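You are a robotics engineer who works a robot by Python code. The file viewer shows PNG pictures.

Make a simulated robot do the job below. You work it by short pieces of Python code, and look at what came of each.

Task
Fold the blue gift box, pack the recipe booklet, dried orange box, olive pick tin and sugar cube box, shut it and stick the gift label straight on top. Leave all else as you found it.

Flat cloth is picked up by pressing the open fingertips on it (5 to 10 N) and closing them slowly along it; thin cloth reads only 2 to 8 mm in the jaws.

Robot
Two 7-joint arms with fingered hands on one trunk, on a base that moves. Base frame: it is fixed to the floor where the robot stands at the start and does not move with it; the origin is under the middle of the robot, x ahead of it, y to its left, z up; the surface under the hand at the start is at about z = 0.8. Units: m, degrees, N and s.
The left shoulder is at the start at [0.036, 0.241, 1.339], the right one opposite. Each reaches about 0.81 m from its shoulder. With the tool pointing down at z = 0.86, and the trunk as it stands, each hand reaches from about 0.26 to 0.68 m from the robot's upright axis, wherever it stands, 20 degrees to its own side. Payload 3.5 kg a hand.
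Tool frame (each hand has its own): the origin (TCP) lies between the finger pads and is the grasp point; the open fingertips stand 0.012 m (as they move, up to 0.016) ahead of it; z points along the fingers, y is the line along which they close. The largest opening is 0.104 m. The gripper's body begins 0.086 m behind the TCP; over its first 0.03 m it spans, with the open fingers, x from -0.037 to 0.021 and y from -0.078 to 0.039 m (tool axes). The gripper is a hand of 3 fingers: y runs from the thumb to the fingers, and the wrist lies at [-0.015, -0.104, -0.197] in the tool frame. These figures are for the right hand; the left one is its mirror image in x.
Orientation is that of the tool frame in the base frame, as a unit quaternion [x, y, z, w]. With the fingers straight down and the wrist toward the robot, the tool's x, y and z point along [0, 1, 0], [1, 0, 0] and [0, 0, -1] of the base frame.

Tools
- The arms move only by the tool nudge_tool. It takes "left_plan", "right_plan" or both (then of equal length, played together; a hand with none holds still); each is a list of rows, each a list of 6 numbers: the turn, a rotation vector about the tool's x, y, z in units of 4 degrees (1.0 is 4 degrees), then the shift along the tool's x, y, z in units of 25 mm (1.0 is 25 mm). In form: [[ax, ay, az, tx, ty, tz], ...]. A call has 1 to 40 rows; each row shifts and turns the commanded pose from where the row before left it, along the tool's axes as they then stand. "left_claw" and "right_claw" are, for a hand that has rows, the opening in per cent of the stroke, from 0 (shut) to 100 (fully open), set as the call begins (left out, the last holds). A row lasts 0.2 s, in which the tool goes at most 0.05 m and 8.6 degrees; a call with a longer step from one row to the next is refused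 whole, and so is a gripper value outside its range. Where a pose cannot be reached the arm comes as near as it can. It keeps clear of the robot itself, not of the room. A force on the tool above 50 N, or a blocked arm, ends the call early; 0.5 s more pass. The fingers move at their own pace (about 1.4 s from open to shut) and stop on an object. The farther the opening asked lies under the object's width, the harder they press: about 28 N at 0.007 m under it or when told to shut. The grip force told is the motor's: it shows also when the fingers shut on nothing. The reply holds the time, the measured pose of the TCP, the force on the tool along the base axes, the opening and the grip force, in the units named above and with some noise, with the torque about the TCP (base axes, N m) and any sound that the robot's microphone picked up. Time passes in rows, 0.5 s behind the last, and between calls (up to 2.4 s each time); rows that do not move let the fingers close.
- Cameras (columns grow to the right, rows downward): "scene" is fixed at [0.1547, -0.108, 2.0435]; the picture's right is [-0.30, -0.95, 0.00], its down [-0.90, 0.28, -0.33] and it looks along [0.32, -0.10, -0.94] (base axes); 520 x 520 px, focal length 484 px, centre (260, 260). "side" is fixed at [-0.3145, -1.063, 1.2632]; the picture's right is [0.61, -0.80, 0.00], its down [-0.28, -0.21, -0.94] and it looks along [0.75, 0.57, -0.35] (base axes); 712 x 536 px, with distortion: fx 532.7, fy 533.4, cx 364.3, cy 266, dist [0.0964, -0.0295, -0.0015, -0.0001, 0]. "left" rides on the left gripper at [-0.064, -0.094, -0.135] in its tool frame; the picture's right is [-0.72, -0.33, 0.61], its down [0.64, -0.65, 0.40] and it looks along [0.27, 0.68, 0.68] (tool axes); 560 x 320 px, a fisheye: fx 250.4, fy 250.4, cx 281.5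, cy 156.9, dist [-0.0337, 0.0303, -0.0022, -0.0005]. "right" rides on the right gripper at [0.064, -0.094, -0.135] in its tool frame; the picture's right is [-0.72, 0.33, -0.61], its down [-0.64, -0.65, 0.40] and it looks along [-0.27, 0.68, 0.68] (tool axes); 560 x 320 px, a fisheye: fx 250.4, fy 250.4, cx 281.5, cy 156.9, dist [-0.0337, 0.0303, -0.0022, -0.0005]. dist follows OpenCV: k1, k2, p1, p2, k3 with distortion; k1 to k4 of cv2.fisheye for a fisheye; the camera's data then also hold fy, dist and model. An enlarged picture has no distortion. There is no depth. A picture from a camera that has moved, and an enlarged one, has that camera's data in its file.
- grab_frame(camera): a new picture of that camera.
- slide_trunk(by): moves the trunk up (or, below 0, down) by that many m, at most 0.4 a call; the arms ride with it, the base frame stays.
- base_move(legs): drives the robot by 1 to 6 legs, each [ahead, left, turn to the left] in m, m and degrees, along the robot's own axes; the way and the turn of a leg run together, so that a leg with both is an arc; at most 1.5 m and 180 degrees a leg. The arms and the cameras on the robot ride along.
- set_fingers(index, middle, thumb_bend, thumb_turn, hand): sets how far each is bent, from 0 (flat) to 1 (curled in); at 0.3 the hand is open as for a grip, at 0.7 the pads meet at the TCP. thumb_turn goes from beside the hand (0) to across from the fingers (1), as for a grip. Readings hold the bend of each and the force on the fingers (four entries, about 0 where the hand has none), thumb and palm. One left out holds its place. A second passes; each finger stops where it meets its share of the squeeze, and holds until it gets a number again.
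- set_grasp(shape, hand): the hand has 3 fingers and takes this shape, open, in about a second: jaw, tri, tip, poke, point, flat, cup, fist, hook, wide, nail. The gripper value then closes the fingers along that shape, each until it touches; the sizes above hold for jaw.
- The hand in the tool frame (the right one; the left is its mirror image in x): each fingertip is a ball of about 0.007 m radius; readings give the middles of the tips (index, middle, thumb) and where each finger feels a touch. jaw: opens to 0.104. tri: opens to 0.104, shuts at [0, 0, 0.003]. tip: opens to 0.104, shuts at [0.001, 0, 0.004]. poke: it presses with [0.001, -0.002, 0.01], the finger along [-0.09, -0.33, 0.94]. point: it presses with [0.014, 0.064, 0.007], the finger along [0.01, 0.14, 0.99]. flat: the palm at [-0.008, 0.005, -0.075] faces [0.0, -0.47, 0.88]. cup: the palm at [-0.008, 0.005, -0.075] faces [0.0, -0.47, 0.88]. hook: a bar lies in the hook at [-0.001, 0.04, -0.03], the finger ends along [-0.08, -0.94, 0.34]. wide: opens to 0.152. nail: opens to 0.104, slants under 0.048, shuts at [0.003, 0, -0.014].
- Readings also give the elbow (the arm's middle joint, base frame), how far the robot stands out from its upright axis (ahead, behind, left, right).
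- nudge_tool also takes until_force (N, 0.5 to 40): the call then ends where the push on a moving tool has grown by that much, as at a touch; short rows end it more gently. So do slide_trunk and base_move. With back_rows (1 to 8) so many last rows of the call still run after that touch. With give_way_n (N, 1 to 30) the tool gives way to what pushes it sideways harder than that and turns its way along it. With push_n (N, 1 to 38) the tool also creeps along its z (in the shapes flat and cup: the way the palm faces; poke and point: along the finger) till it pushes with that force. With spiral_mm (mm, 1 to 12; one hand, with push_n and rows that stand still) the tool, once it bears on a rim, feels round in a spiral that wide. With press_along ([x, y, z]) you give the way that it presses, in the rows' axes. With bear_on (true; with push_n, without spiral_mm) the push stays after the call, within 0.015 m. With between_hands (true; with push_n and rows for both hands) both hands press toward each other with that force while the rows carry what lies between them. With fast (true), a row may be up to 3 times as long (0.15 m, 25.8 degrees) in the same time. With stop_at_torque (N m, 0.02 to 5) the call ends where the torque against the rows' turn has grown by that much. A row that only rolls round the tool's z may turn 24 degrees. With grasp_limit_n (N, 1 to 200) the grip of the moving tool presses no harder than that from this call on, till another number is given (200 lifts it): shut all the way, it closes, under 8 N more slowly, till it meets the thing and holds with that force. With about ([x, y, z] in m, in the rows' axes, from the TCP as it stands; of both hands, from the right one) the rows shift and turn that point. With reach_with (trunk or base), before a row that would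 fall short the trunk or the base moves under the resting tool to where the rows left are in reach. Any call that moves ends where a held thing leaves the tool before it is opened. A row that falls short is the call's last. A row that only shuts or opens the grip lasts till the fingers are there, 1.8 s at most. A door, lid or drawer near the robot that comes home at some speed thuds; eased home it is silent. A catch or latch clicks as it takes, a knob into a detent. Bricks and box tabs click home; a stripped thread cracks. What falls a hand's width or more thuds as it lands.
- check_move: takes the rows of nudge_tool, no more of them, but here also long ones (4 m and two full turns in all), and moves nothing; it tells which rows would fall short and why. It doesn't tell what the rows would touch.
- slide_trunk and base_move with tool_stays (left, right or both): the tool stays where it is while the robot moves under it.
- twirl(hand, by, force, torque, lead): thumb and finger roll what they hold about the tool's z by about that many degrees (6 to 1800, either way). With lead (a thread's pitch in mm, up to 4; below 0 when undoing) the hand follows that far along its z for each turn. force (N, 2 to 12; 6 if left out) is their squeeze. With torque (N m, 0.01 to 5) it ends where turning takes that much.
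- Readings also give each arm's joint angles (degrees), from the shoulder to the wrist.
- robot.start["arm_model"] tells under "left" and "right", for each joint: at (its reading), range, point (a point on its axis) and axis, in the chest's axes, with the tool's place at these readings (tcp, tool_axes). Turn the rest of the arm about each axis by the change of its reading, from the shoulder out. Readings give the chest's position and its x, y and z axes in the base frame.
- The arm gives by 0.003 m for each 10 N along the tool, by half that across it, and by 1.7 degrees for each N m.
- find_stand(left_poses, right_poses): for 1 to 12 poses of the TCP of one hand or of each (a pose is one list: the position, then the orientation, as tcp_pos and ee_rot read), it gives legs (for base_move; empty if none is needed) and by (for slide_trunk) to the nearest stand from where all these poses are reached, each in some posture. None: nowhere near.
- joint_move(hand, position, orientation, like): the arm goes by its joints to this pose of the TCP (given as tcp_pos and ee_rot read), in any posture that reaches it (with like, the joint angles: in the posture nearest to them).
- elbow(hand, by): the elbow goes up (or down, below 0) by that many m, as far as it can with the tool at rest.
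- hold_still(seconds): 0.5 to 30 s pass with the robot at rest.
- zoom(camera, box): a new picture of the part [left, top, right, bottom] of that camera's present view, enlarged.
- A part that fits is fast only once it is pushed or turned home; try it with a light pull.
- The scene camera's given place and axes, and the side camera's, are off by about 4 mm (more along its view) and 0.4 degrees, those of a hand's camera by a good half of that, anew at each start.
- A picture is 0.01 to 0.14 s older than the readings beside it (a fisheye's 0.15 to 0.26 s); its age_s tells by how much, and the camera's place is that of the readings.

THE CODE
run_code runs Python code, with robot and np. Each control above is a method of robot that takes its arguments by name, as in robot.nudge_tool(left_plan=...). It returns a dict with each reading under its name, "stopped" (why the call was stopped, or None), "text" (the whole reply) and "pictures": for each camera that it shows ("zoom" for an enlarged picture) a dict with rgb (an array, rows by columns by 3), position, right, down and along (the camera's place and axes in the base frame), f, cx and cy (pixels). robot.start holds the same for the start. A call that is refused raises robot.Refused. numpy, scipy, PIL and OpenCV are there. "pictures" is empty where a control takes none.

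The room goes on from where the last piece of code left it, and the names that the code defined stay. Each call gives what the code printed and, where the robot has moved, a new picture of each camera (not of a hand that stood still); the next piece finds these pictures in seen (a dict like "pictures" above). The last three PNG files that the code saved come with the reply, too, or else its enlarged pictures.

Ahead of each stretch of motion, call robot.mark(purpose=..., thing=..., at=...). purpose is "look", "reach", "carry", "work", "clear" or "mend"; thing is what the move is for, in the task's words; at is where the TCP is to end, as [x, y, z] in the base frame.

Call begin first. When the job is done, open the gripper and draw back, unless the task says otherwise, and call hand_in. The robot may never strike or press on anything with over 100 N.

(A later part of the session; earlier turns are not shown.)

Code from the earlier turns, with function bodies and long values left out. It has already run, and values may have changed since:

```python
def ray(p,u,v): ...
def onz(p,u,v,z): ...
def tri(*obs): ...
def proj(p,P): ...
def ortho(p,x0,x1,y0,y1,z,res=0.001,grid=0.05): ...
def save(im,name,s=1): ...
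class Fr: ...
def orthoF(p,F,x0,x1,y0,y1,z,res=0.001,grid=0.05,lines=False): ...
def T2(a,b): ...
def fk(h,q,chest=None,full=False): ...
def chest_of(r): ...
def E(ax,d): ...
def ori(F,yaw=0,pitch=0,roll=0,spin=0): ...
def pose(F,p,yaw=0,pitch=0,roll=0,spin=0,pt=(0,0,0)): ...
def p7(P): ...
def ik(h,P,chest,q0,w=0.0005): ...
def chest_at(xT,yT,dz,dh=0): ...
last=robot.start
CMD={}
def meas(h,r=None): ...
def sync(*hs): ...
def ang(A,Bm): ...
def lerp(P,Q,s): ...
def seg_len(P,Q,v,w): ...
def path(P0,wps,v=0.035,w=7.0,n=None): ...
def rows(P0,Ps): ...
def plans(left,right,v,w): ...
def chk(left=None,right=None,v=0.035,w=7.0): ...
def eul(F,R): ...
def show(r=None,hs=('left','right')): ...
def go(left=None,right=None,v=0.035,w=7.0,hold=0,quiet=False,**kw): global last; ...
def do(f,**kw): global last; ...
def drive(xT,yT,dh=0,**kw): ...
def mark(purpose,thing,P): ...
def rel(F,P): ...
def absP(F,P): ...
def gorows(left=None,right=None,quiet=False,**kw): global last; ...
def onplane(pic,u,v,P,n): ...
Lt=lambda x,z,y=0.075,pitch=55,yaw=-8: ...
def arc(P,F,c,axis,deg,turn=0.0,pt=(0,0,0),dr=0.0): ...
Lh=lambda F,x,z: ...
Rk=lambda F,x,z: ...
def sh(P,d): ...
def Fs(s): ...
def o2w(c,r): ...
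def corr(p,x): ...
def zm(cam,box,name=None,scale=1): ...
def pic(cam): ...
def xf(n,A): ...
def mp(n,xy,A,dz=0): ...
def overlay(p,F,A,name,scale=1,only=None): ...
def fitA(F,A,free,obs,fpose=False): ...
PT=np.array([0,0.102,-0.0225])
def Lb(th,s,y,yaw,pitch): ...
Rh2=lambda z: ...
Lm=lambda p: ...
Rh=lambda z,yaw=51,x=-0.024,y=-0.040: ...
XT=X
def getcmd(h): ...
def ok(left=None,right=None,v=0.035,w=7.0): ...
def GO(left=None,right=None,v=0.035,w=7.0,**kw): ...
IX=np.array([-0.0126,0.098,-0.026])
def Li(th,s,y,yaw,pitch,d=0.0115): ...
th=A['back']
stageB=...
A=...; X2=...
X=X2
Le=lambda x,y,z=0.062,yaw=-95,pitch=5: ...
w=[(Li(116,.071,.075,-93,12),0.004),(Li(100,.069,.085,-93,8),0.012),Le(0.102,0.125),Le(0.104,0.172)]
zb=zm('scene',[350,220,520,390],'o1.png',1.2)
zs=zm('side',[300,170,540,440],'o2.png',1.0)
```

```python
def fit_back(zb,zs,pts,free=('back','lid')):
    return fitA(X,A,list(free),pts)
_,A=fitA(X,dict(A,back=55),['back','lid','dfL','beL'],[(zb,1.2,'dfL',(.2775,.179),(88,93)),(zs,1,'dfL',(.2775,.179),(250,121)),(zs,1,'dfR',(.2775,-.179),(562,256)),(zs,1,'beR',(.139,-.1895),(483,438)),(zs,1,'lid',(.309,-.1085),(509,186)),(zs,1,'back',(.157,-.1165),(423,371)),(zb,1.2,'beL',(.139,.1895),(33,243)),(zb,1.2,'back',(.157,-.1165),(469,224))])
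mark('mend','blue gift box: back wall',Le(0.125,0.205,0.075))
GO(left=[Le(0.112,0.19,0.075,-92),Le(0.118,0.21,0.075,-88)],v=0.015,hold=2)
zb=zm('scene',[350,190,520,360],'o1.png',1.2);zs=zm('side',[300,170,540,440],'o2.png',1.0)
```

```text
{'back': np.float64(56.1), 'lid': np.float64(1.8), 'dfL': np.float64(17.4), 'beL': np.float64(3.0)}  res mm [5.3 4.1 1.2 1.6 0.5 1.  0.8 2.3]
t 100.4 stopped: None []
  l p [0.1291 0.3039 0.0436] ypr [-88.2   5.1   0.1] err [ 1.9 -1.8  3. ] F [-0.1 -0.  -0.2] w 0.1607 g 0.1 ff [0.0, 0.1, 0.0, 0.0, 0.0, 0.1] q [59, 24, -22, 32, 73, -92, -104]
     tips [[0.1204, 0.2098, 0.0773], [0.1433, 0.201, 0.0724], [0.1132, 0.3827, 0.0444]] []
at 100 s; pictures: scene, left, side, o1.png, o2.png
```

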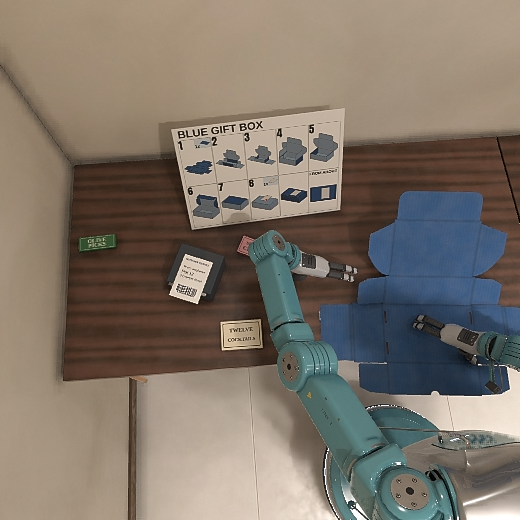

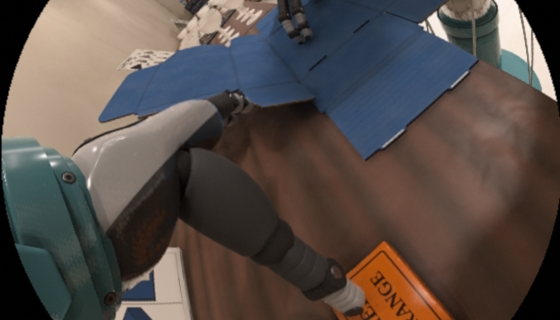

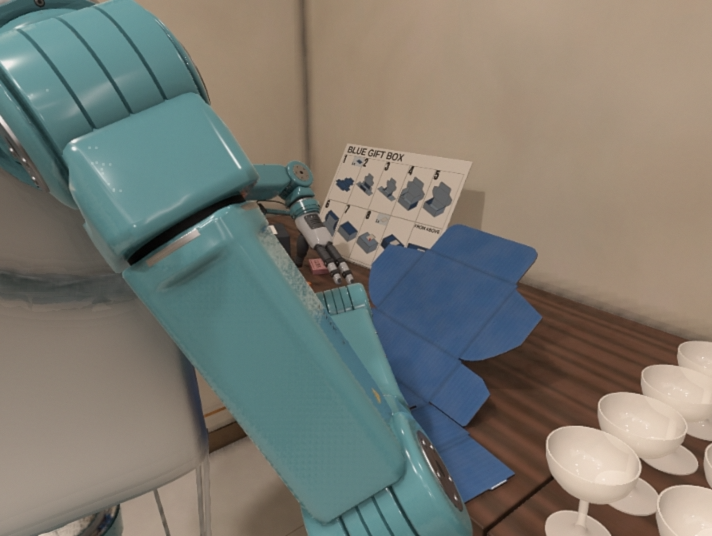

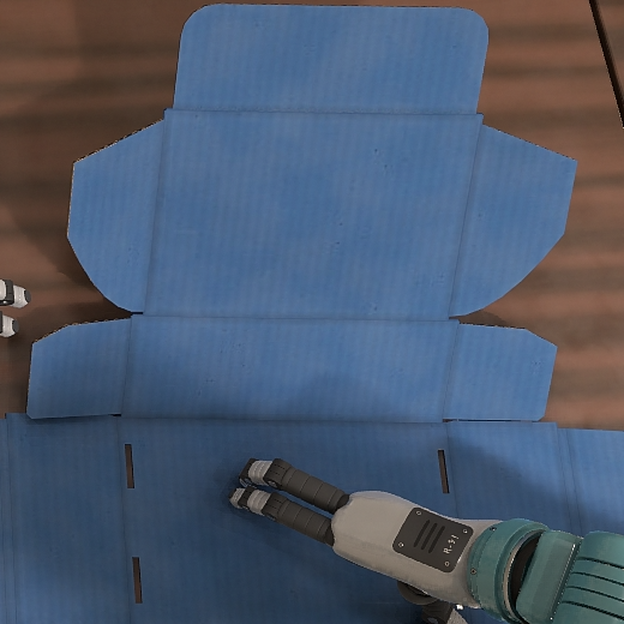

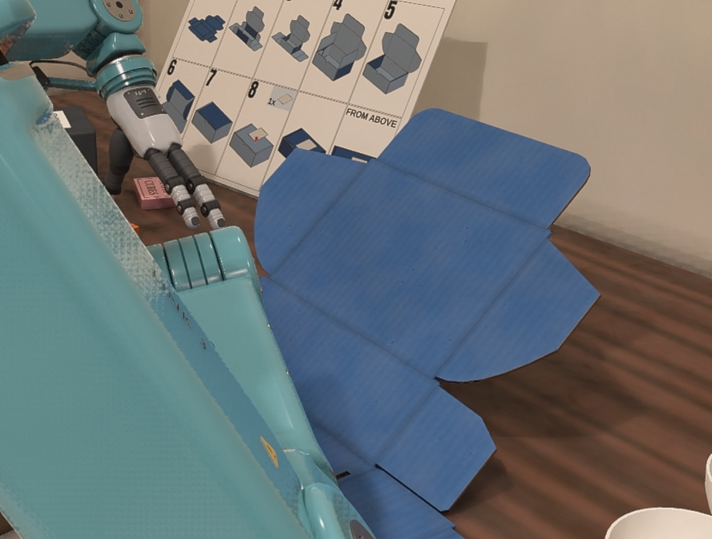

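```python
_,A=fitA(X,dict(A,back=45),['back','lid','dfL','beL'],[(zb,1.2,'dfL',(.2775,.179),(74,164)),(zs,1,'dfL',(.2775,.179),(296,150)),(zs,1,'dfR',(.2775,-.179),(599,294)),(zb,1.2,'dfR',(.2775,-.179),(576,161)),(zs,1,'beR',(.139,-.1895),(494,447)),(zs,1,'lid',(.309,-.1085),(550,231)),(zb,1.2,'lid',(.309,-.1085),(483,115)),(zb,1.2,'lid',(.309,.1085),(165,110)),(zs,1,'back',(.157,-.1165),(440,383)),(zb,1.2,'beL',(.139,.1895),(33,343)),(zb,1.2,'back',(.157,-.1165),(458,321))])
print(tri((zb,74/1.2,164/1.2),(zs,296,150)),X.l(tri((zb,74/1.2,164/1.2),(zs,296,150))[0]))
```

```text
{'back': np.float64(39.6), 'lid': np.float64(-0.2), 'dfL': np.float64(19.8), 'beL': np.float64(10.1)}  res mm [2.2 2.4 0.6 0.6 1.8 0.2 0.7 0.3 1.3 1.3 0.2]
(array([ 0.49881562, -0.50820364,  0.94260338]), [0.0001, 0.0001]) [0.21766458 0.17278445 0.14260338]
at 100 s; pictures: none, as the robot has not moved
```

```python
for h in('left','right'): CMD[h]=getcmd(h)
Rw=lambda z:pose(X,[0.023,-0.243,z],33,1,-2)
Lw=[pose(X,[0.165,0.215,0.06],-78,0,pt=IX),pose(X,[0.18,0.18,0.046],-74,0,pt=IX),pose(X,[0.178,0.115,0.046],-76,2,pt=IX)]
Rp=[(sh(CMD['right'],[0,0,0.03]),0.015),Rw(0.035),(Rw(0.02),0.012)]
mark('reach','blue gift box: back wall',Lw[-1])
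GO(left=Lw,right=Rp,v=0.025,right_claw=48)
print(last['right_fingertips'],X.l(last['right_elbow']))
```

```text
t 104.0 stopped: None []
  l p [0.1678 0.2129 0.0172] ypr [-76.1   2.2  -0. ] err [1.  0.7 0.6] F [ 0.6 -0.4 -0.4] w 0.1607 g 0.1 ff [0.0, 0.0, 0.0, 0.0, 0.1, 0.0] q [55, 16, -27, 40, 70, -77, -84]
     tips [[0.1794, 0.1175, 0.0462], [0.2036, 0.1139, 0.0407], [0.1357, 0.2865, 0.022]] []
  r p [ 0.0227 -0.2432  0.019 ] ypr [33.1  0.9 -1.9] err [-0.3 -0.2 -1. ] F [ 0.7 -0.1 -0.5] w 0.0725 g 0.0 ff [0.0, 0.0, 0.0, 0.1, 0.1, 0.0] q [13, 59, -40, 121, 31, -48, 25]
     tips [[0.0551, -0.2144, 0.0155], [0.0658, -0.228, 0.0152], [-0.0138, -0.2673, 0.0152]] []
[[0.0066, 0.0428, 0.004], [-0.0106, 0.0443, 0.0049], [-0.0002, -0.0438, 0.0031]] [-0.25077851 -0.51058253  0.2711    ]
at 104 s; pictures: scene, right, left, side
```

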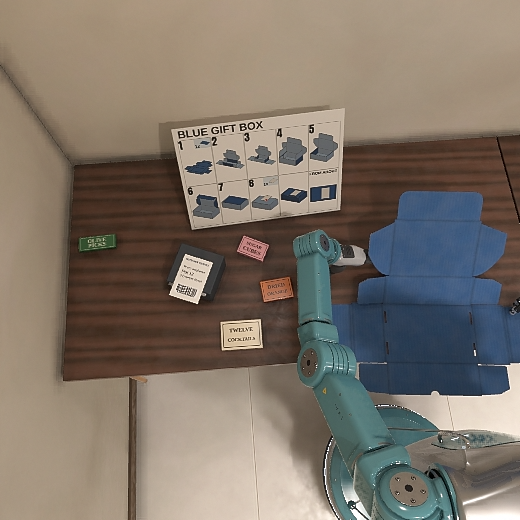

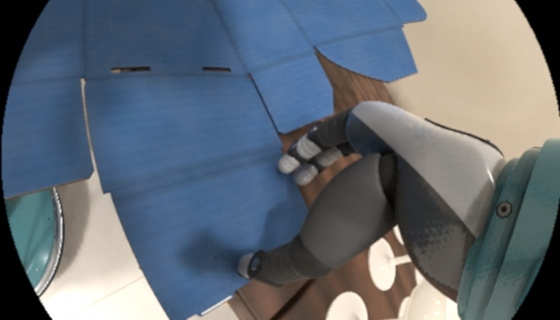

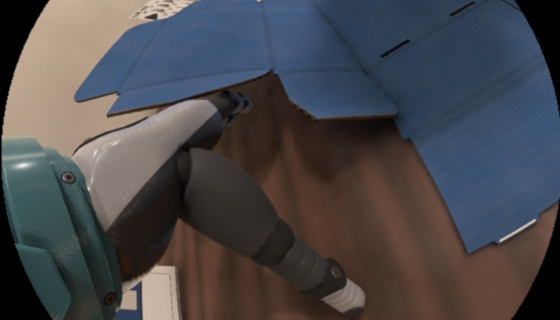

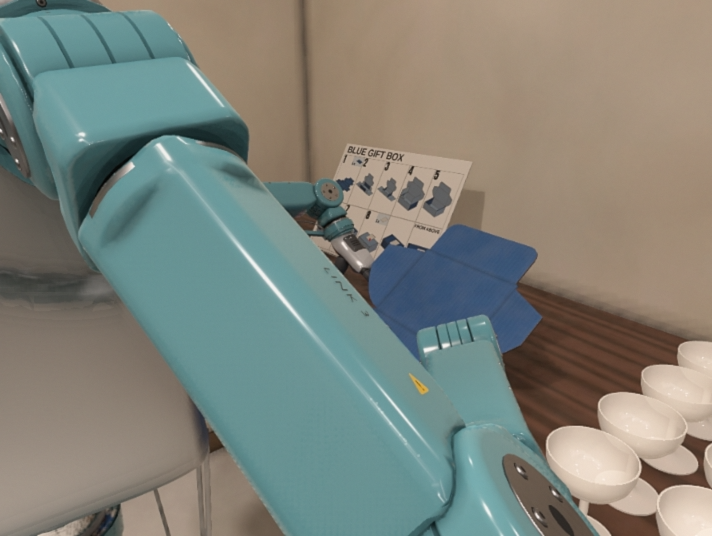

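```python
Rw=lambda z:pose(X,[0.020,-0.243,z],33,1,-2)
mark('work','blue gift box: back wall',Rw(0.012))
go(right=[Rw(0.0125)],v=0.004,quiet=True)
c=CMD['right'];gorows(right=[c]*6,push_n=22,bear_on=True);CMD['right']=getcmd('right')
sw=[Li(45,.118,.11,-80,8),Li(60,.135,.09,-86,12),Li(75,.155,.065,-90,12),Li(90,.165,.055,-92,12),Li(105,.168,.055,-93,12),Li(120,.168,.055,-93,10),Li(132,.168,.055,-93,8)]
mark('work','blue gift box: back wall',sw[-1])
GO(left=sw,v=0.018,w=4,hold=2)
show(hs=('right',))
```

```text
t 106.7 stopped: None []
  r p [ 0.022  -0.2419  0.0142] ypr [33.   0.5 -2.2] err [0. 0. 0.] F [ 0.4 -1.8 21.2] w 0.073 g 0.1 ff [0.0, 5.9, 0.0, 0.1, 15.7, 0.1] q [14, 58, -41, 120, 30, -48, 25]
     tips [[0.0553, -0.213, 0.0115], [0.065, -0.2268, 0.0101], [-0.0172, -0.2664, 0.0116]] [('right_touch', [None, [-0.0064, 0.0442, 0.0117], [0.0029, -0.0519, 0.0103]])]
t 111.5 stopped: None []
  l p [-0.008   0.1461  0.0951] ypr [-93.3   8.3   0.2] err [ 0.4 -1.5 -0.1] F [-0.   0.6  1.4] w 0.1639 g 0.7 ff [1.4, 0.0, 0.0, 0.0, 0.1, 0.0] q [27, 29, -21, 104, 78, -92, -62]
     tips [[-0.0149, 0.0534, 0.1369], [-0.0025, 0.0437, 0.1305], [-0.017, 0.226, 0.0914]] [('left_touch', [[-0.0017, 0.0972, -0.0265], None, None])]
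t 111.5 stopped: None []
  r p [ 0.0216 -0.2431  0.015 ] ypr [33.1  0.5 -2.2] err [ 1.   0.2 11.3] F [-2.3 -3.3 22.5] w 0.0712 g 0.1 ff [0.0, 6.3, 0.1, 0.1, 16.2, 0.0] q [14, 59, -41, 120, 30, -48, 24]
     tips [[0.055, -0.2141, 0.0123], [0.0631, -0.2286, 0.0116], [-0.0155, -0.2661, 0.0117]] [('right_touch', [None, [-0.0067, 0.0434, 0.0121], [0.0035, -0.0497, 0.0111]])]
at 112 s; pictures: scene, right, left, side
```

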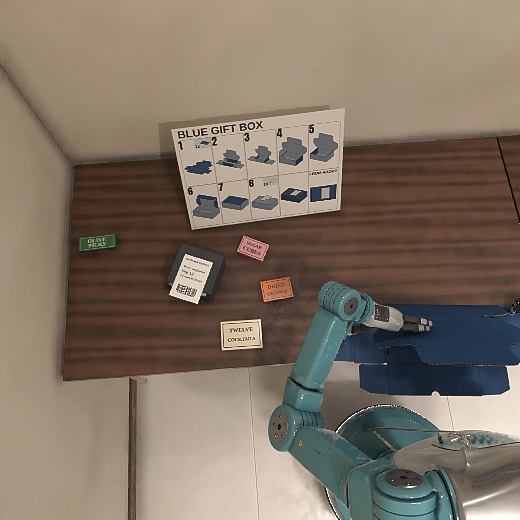

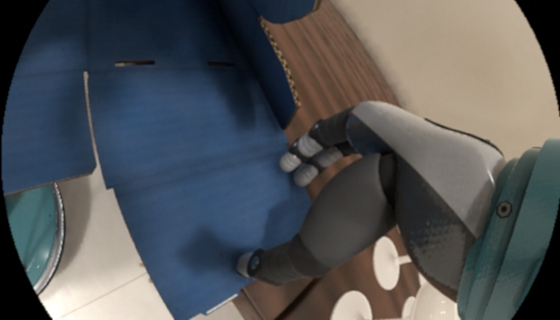

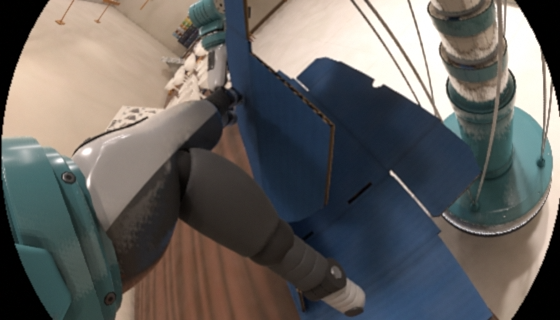

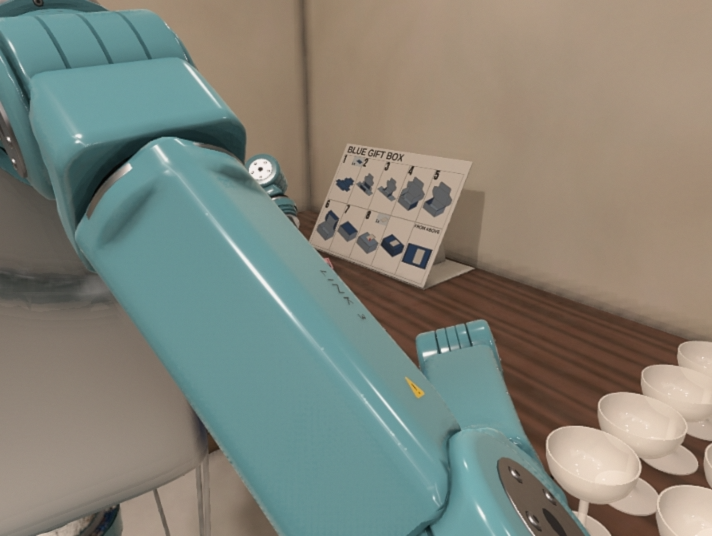

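```python
zb=zm('scene',[350,260,520,430]);pl=pic('left');pr=pic('right')
A=dict(A,back=122,lid=6,beL=0)
overlay(zb,X,A,'o1.png',1.6);overlay(pl,X,A,'o2.png',2,only=['base','back','lid','dfL','beL','tuck','front']);overlay(pr,X,A,'o3.png',2,only=['base','back','lid','dfR','beR','outR'])
```

```text
at 112 s; pictures: o1.png, o2.png, o3.png
```

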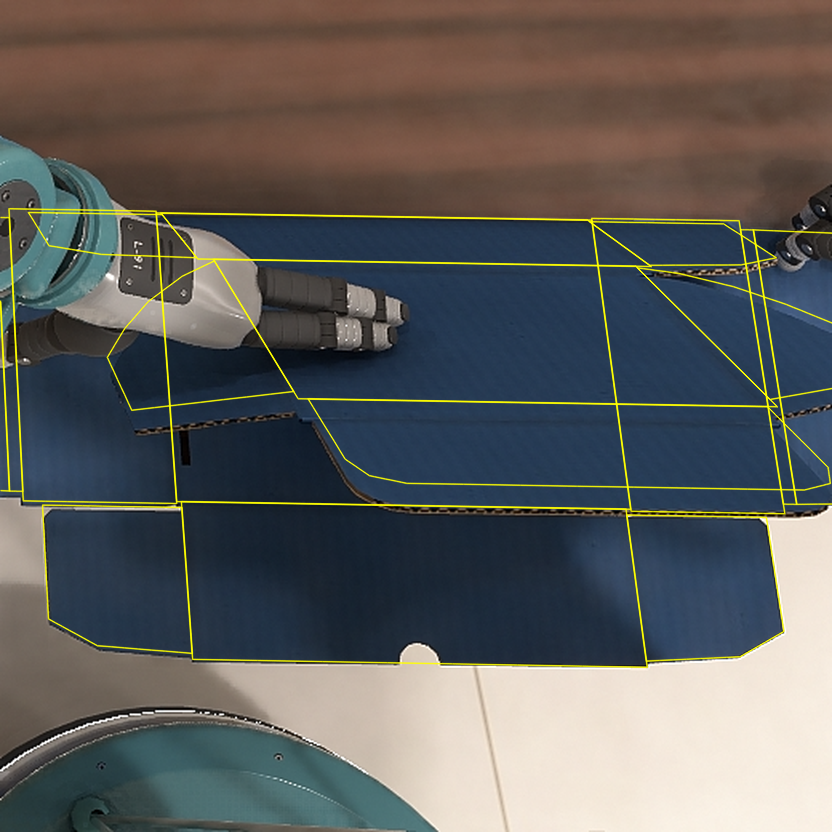

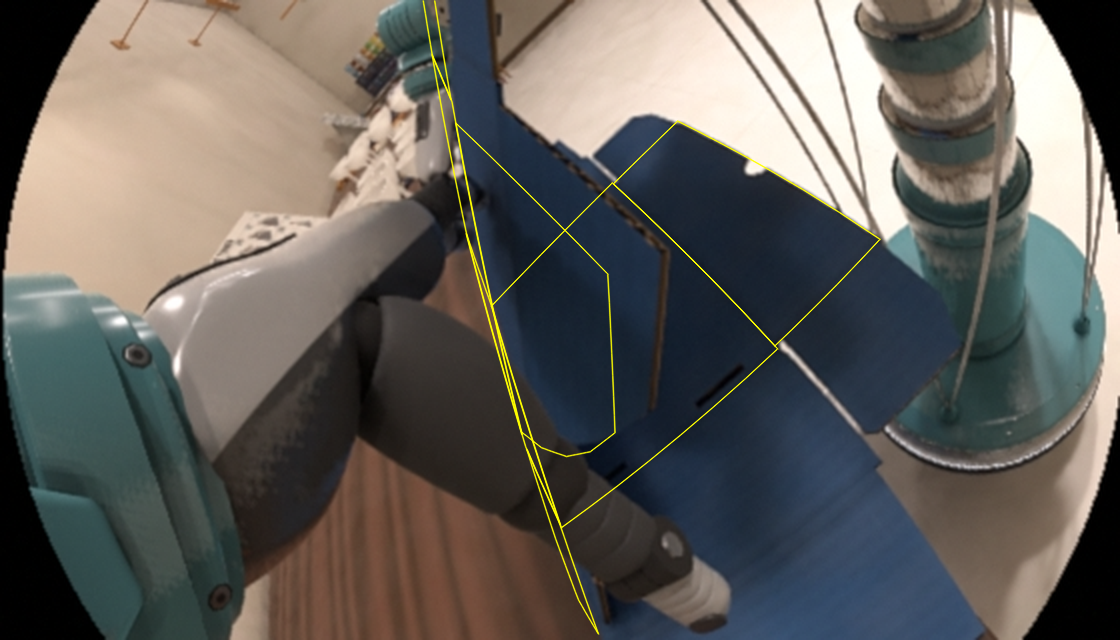

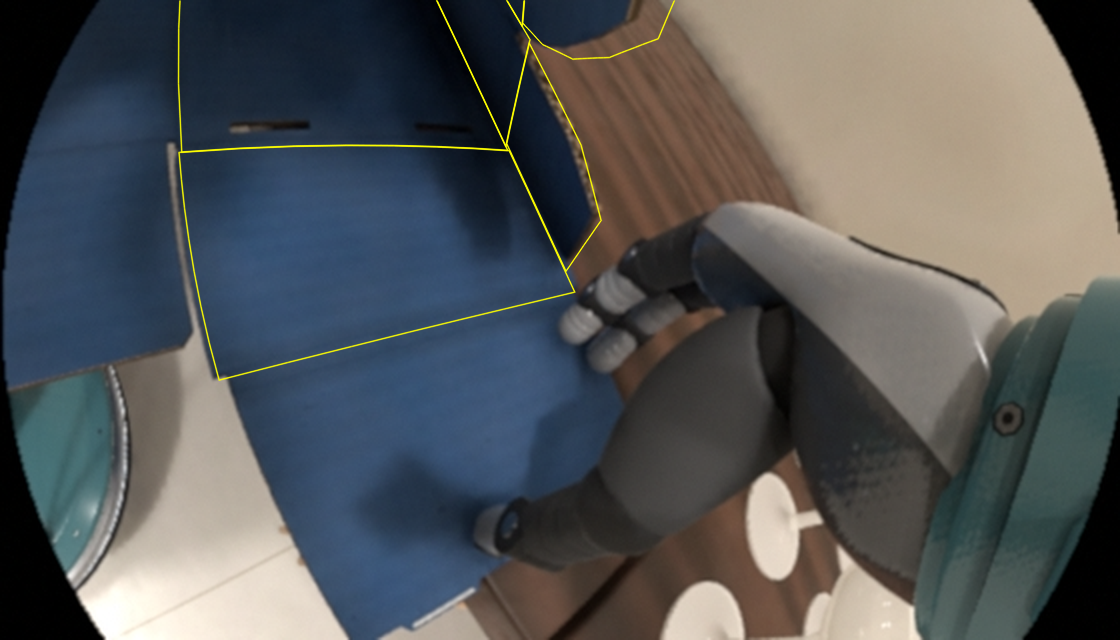

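```python
sw=[Li(143,.145,.06,-92,6),Li(156,.12,.06,-91,2),Li(166,.10,.06,-90,-2),(Li(174,.09,.06,-90,-4),0.008)]
mark('work','blue gift box: back wall',sw[-1][0])
GO(left=sw,v=0.016,w=4,hold=4)
zb=zm('scene',[350,280,520,450]);pl=pic('left');pr=pic('right')
A=dict(A,back=166,lid=4)
overlay(zb,X,A,'o1.png',1.4);overlay(pr,X,A,'o3.png',1.6,only=['base','back','lid','dfR','beR','outR'])
```

```text
t 114.2 stopped: None []
  l p [0.0008 0.1563 0.0118] ypr [-91.8   1.    1.5] err [-1.5 -3.3  8.1] F [-8.6  6.6 21.6] w 0.1683 g 10.8 ff [0.5, 21.6, 0.1, 0.0, 0.0, 0.1] q [25, 27, -27, 94, 68, -84, -69]
     tips [[-0.0117, 0.0555, 0.0459], [0.0081, 0.0405, 0.0492], [-0.0104, 0.2357, 0.0179]] [('left_touch', [[-0.0075, 0.102, -0.0261], [0.013, 0.1159, -0.0312], None])]
at 114 s; pictures: scene, left, side, o1.png, o3.png
```

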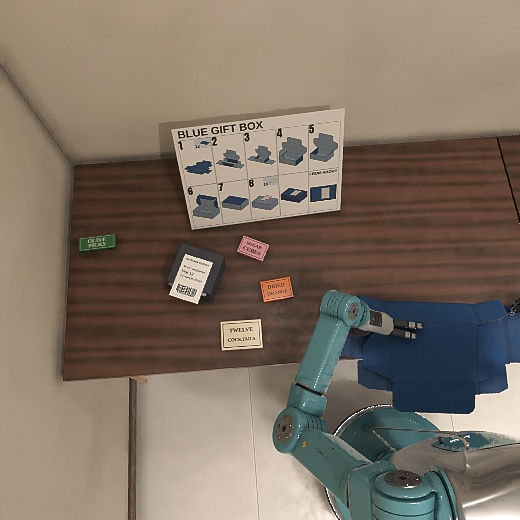

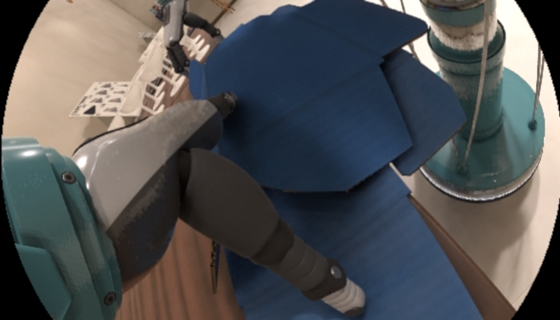

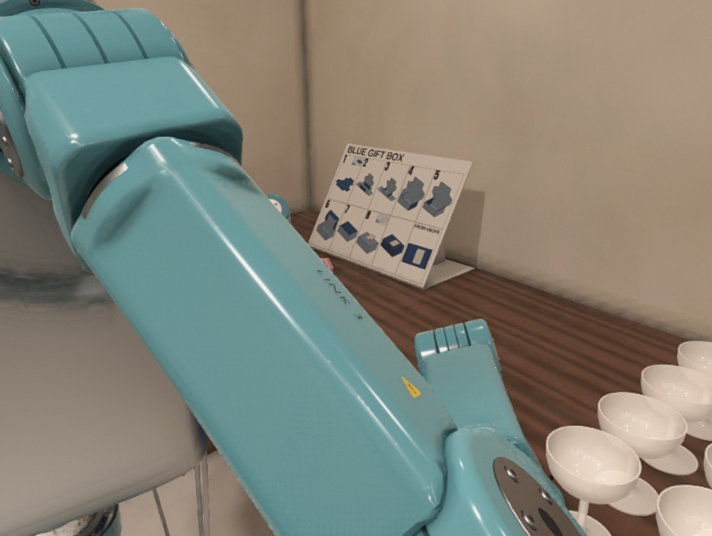

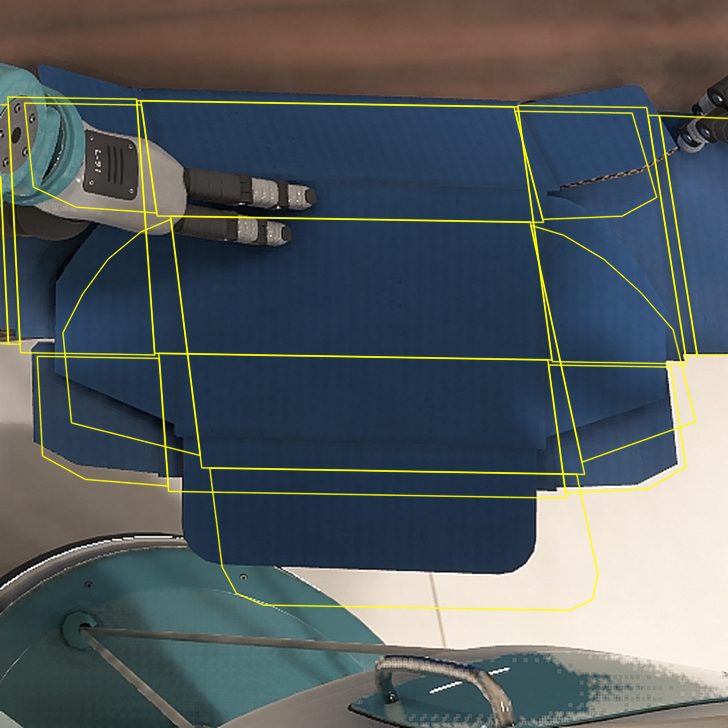

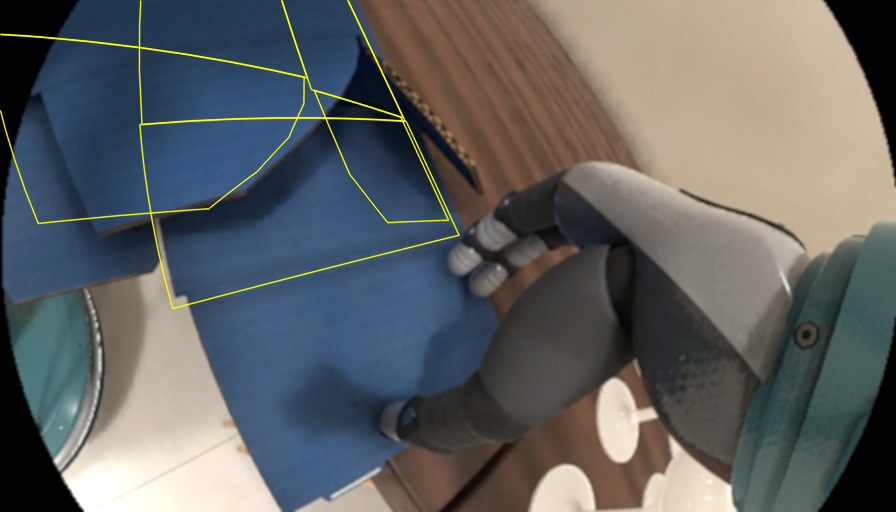

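```python
sw=[(Li(160,.105,.06,-90,-2),0.01),Li(140,.115,.06,-91,4),Li(115,.12,.065,-91,8),Li(90,.125,.075,-89,10),Li(68,.13,.10,-84,10)]
mark('clear','blue gift box: back wall',sw[-1])
GO(left=sw,v=0.02,w=5,hold=3)
zb=zm('scene',[340,220,520,400]);pl=pic('left');pr=pic('right');zs=zm('side',[330,150,560,330],'o2.png')
A=dict(A,back=75,lid=20)
overlay(zb,X,A,'o1.png',1.6);overlay(pr,X,A,'o3.png',1.6,only=['base','back','lid','dfR','beR','outR'])
```

```text
t 117.7 stopped: None []
  l p [0.1407 0.1917 0.075 ] ypr [-84.   10.    0.1] err [ 0.4 -1.1 -0.6] F [-0.3 -0.4  0.3] w 0.1611 g 0.1 ff [0.1, 0.0, 0.0, 0.1, 0.0, 0.0] q [51, 20, -23, 56, 76, -88, -81]
     tips [[0.1393, 0.1014, 0.1169], [0.1623, 0.0925, 0.1122], [0.119, 0.2689, 0.0689]] []
at 118 s; pictures: scene, left, side, o2.png, o1.png, o3.png
```

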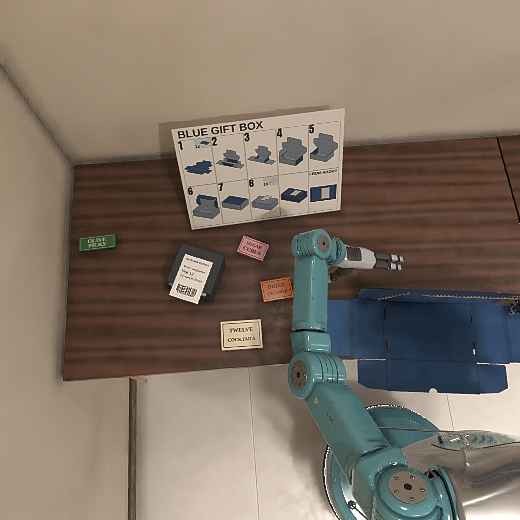

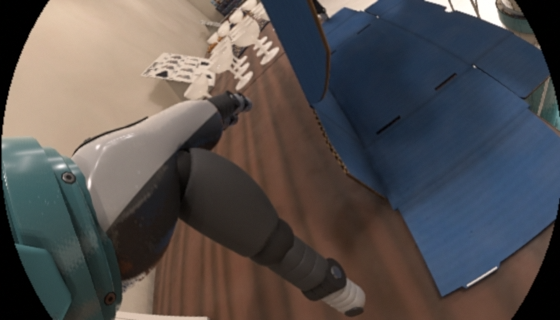

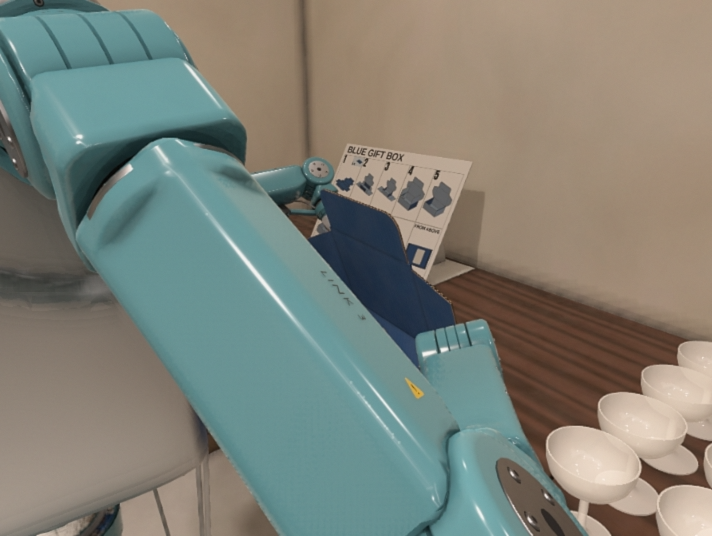

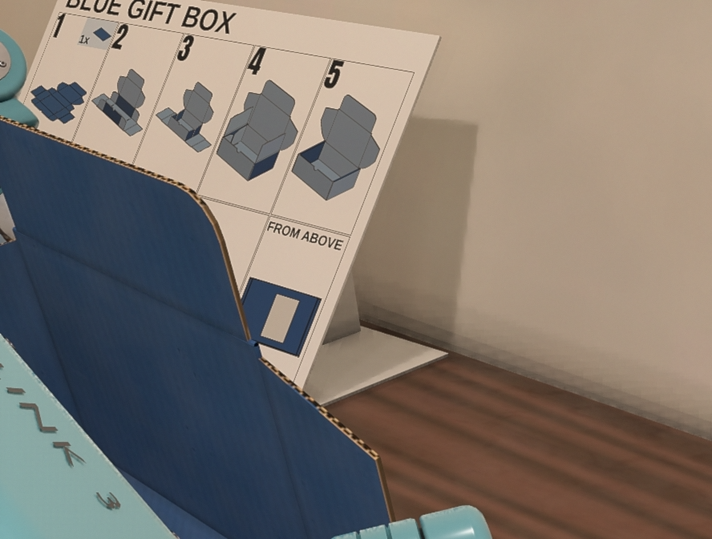

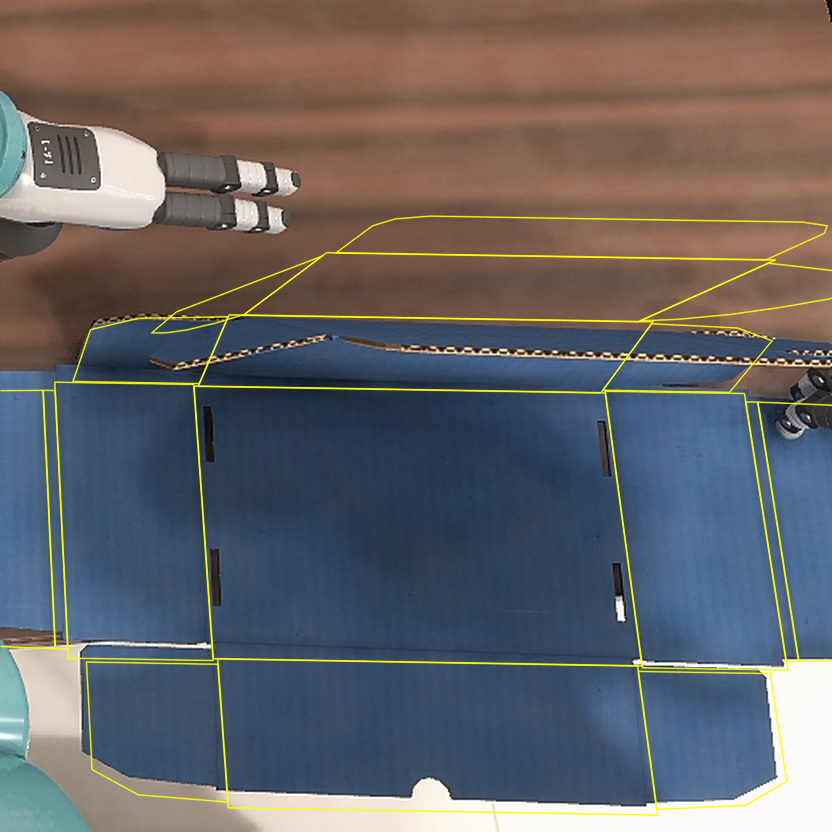

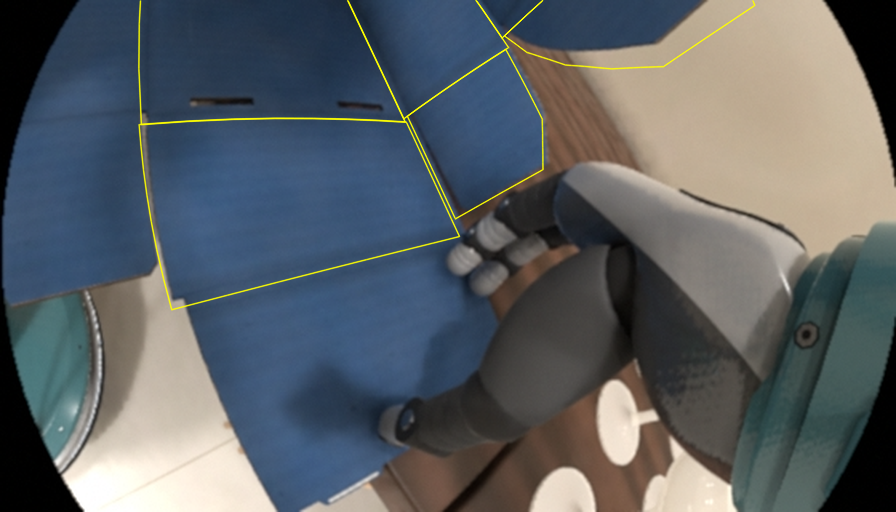

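```python
zl=zm('left',[270,20,470,220],'o2.png',1.3);zr=zm('right',[200,0,400,160],'o3.png',1.3)
X2,A=fitA(X,A,['back','lid','dfL','beL','beR'],[(zb,1.6,'base',(.041,-.113),(603,448)),(zb,1.6,'base',(.041,.113),(208,434)),(zb,1.6,'base',(-.041,.113),(215,577)),(zb,1.6,'base',(-.041,-.113),(618,592)),(zb,1.6,'dfL',(.2775,.179),(175,369)),(zb,1.6,'lid',(.309,.1085),(331,339)),(zs,1,'lid',(.309,-.1085),(256,346)),(zs,1,'dfR',(.2775,-.179),(375,461)),(zb,1.6,'beL',(.139,.1895),(93,324)),(pr,1.6,'beR',(.139,-.1895),(547,166)),(pr,1.6,'back',(.157,-.1165),(506,45))],True)
print(X2.deg-XT.deg,XT.l(X2.o))
```

```text
{'back': np.float64(83.4), 'lid': np.float64(26.5), 'dfL': np.float64(16.5), 'beL': np.float64(-1.1), 'beR': np.float64(-9.7)} [ 6.1  0.4 -1.2] res mm [0.4 0.1 0.2 0.4 0.9 0.3 0.6 0.8 0.1 2.  1.1]
-6.563701595943451 [ 0.01060025 -0.00550734  0.        ]
at 118 s; pictures: o2.png, o3.png
```

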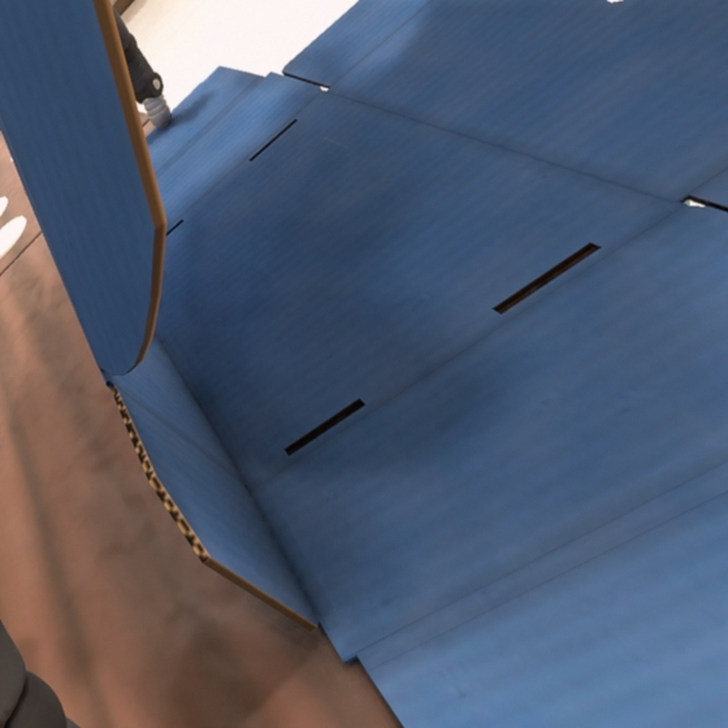

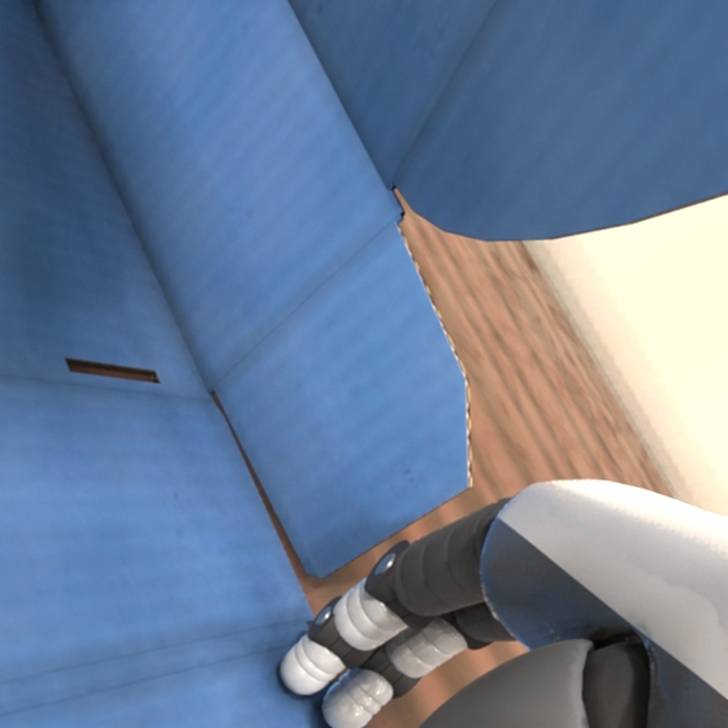

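```python
X=X2;FR=X
def ear_pose(phi,s=1,front=False,r=0.05,z=0.043,cx=0.083,extra=0,yaw=-90,pitch=0):
    t=np.radians(phi);d=0.012+0.008*abs(np.cos(t))
    x=cx-r*np.sin(t)+d*np.cos(t)+extra;y=0.1165+r*np.cos(t)+d*np.sin(t)
    return pose(X,[-x if front else x,s*y,z],s*yaw,pitch,pt=PT)
pre=[pose(X,[0.135,0.15,0.07],-86,3,pt=PT),pose(X,[0.115,0.168,0.047],-88,0,pt=PT)]
sw=[ear_pose(0,z=0.046,extra=-0.005),ear_pose(25,z=0.045,extra=-0.008),ear_pose(50,extra=-0.006),ear_pose(75,extra=-0.002),ear_pose(100),ear_pose(125,extra=0.004),ear_pose(148,extra=0.01,yaw=-86),ear_pose(165,extra=0.018,yaw=-84)]
mark('work','blue gift box: left back ear',sw[-1])
GO(left=[(p,0.025) for p in pre]+sw,v=0.014,hold=3)
zb=zm('scene',[340,240,470,370],'o1.png',1.4);zl=zm('left',[200,30,400,200],'o2.png',1.3)
```

```text
t 121.9 stopped: None []
  l p [0.0577 0.173  0.0171] ypr [-84.    0.3   0.4] err [-0.6 -1.8 -3.4] F [-0.5  0.9  1.2] w 0.161 g 0.4 ff [0.0, 0.5, 0.0, 0.0, 0.0, 0.0] q [35, 23, -27, 79, 67, -84, -70]
     tips [[0.0566, 0.0767, 0.0413], [0.0757, 0.0646, 0.0418], [0.036, 0.2501, 0.0244]] [('left_touch', [None, [0.0107, 0.1117, -0.0199], None])]
at 122 s; pictures: scene, left, side, o1.png, o2.png
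```

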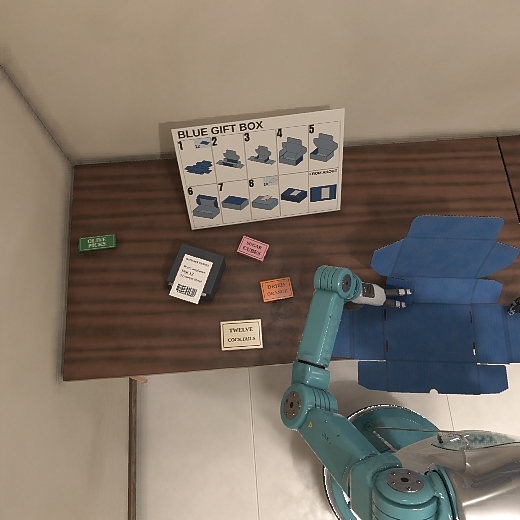

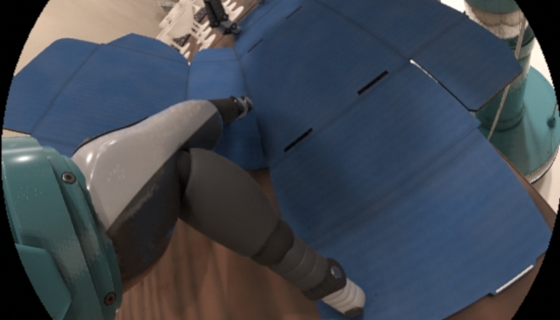

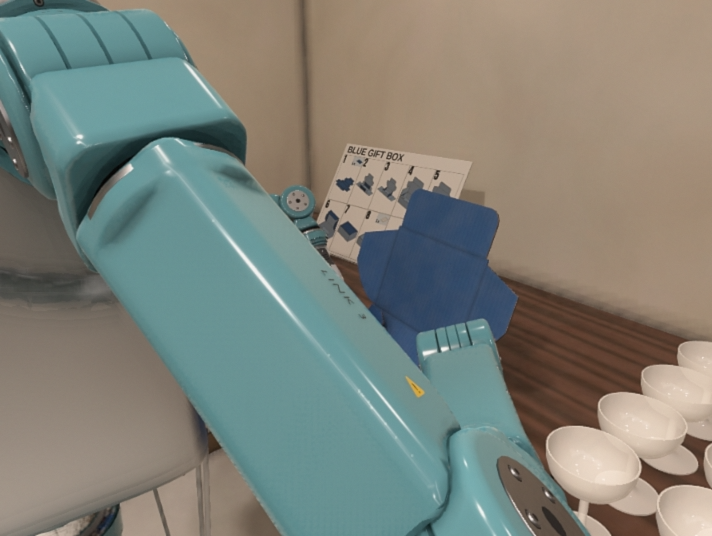

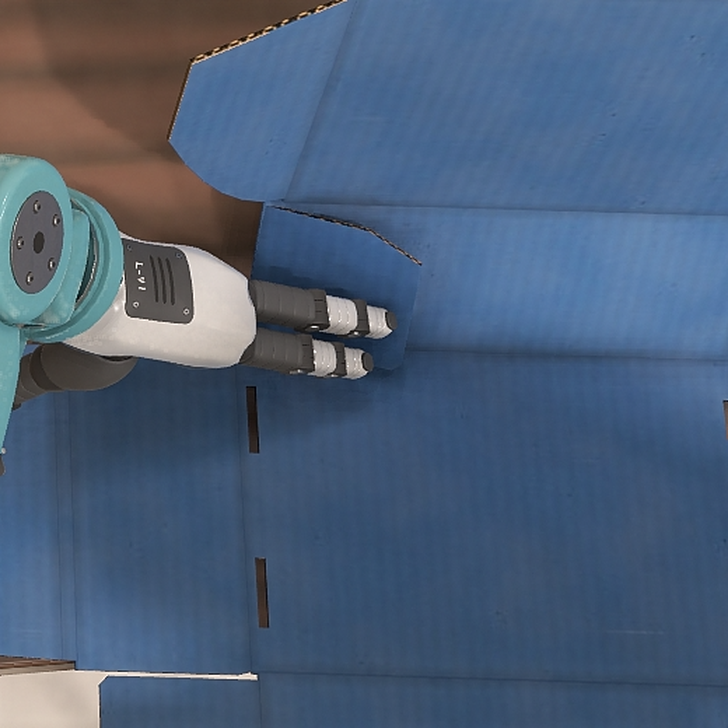

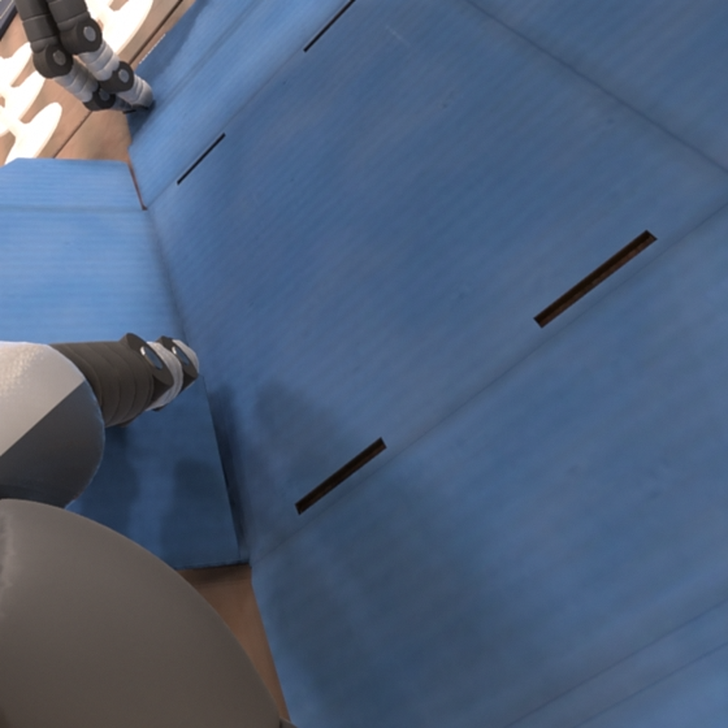

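```python
_,A1=fitA(X,dict(A,back=50,beL=160),['back','lid','beL','dfL'],[(zb,1.4,'beL',(.139,.1895),(421,264)),(zb,1.4,'back',(.157,.1165),(265,203)),(zb,1.4,'dfL',(.2775,.179),(193,64)),(zb,1.4,'dfL',(.223,.179),(170,138))])
sw=[ear_pose(148,extra=0.0),ear_pose(120),ear_pose(95,r=0.058),pose(X,[0.005,0.15,0.05],-86,0,pt=PT),pose(X,[-0.03,0.17,0.06],-82,3,pt=PT)]
mark('clear','blue gift box: left back ear',sw[-1])
GO(left=sw,v=0.02,hold=2)
zb=zm('scene',[350,240,520,410],'o1.png',1.4);pl=pic('left');pr=pic('right')
overlay(pl,X,dict(A,beL=90),'o2.png',2,only=['base','back','lid','beL','dfL'])
```

```text
{'back': np.float64(51.9), 'lid': np.float64(20.5), 'beL': np.float64(163.7), 'dfL': np.float64(13.4)}  res mm [0.6 1.4 0.4 1.1]
t 124.7 stopped: None []
  l p [-0.0442  0.2688  0.0304] ypr [-82.    2.9   0.1] err [-0.2 -0.9 -1.8] F [ 0.5 -0.2  0.5] w 0.1617 g 0.0 ff [0.0, 0.0, 0.0, 0.0, 0.0, 0.0] q [13, 41, -11, 99, 80, -85, -73]
     tips [[-0.0415, 0.1722, 0.0602], [-0.0194, 0.1661, 0.055], [-0.0687, 0.3454, 0.0342]] []
at 125 s; pictures: scene, left, side, o1.png, o2.png
```

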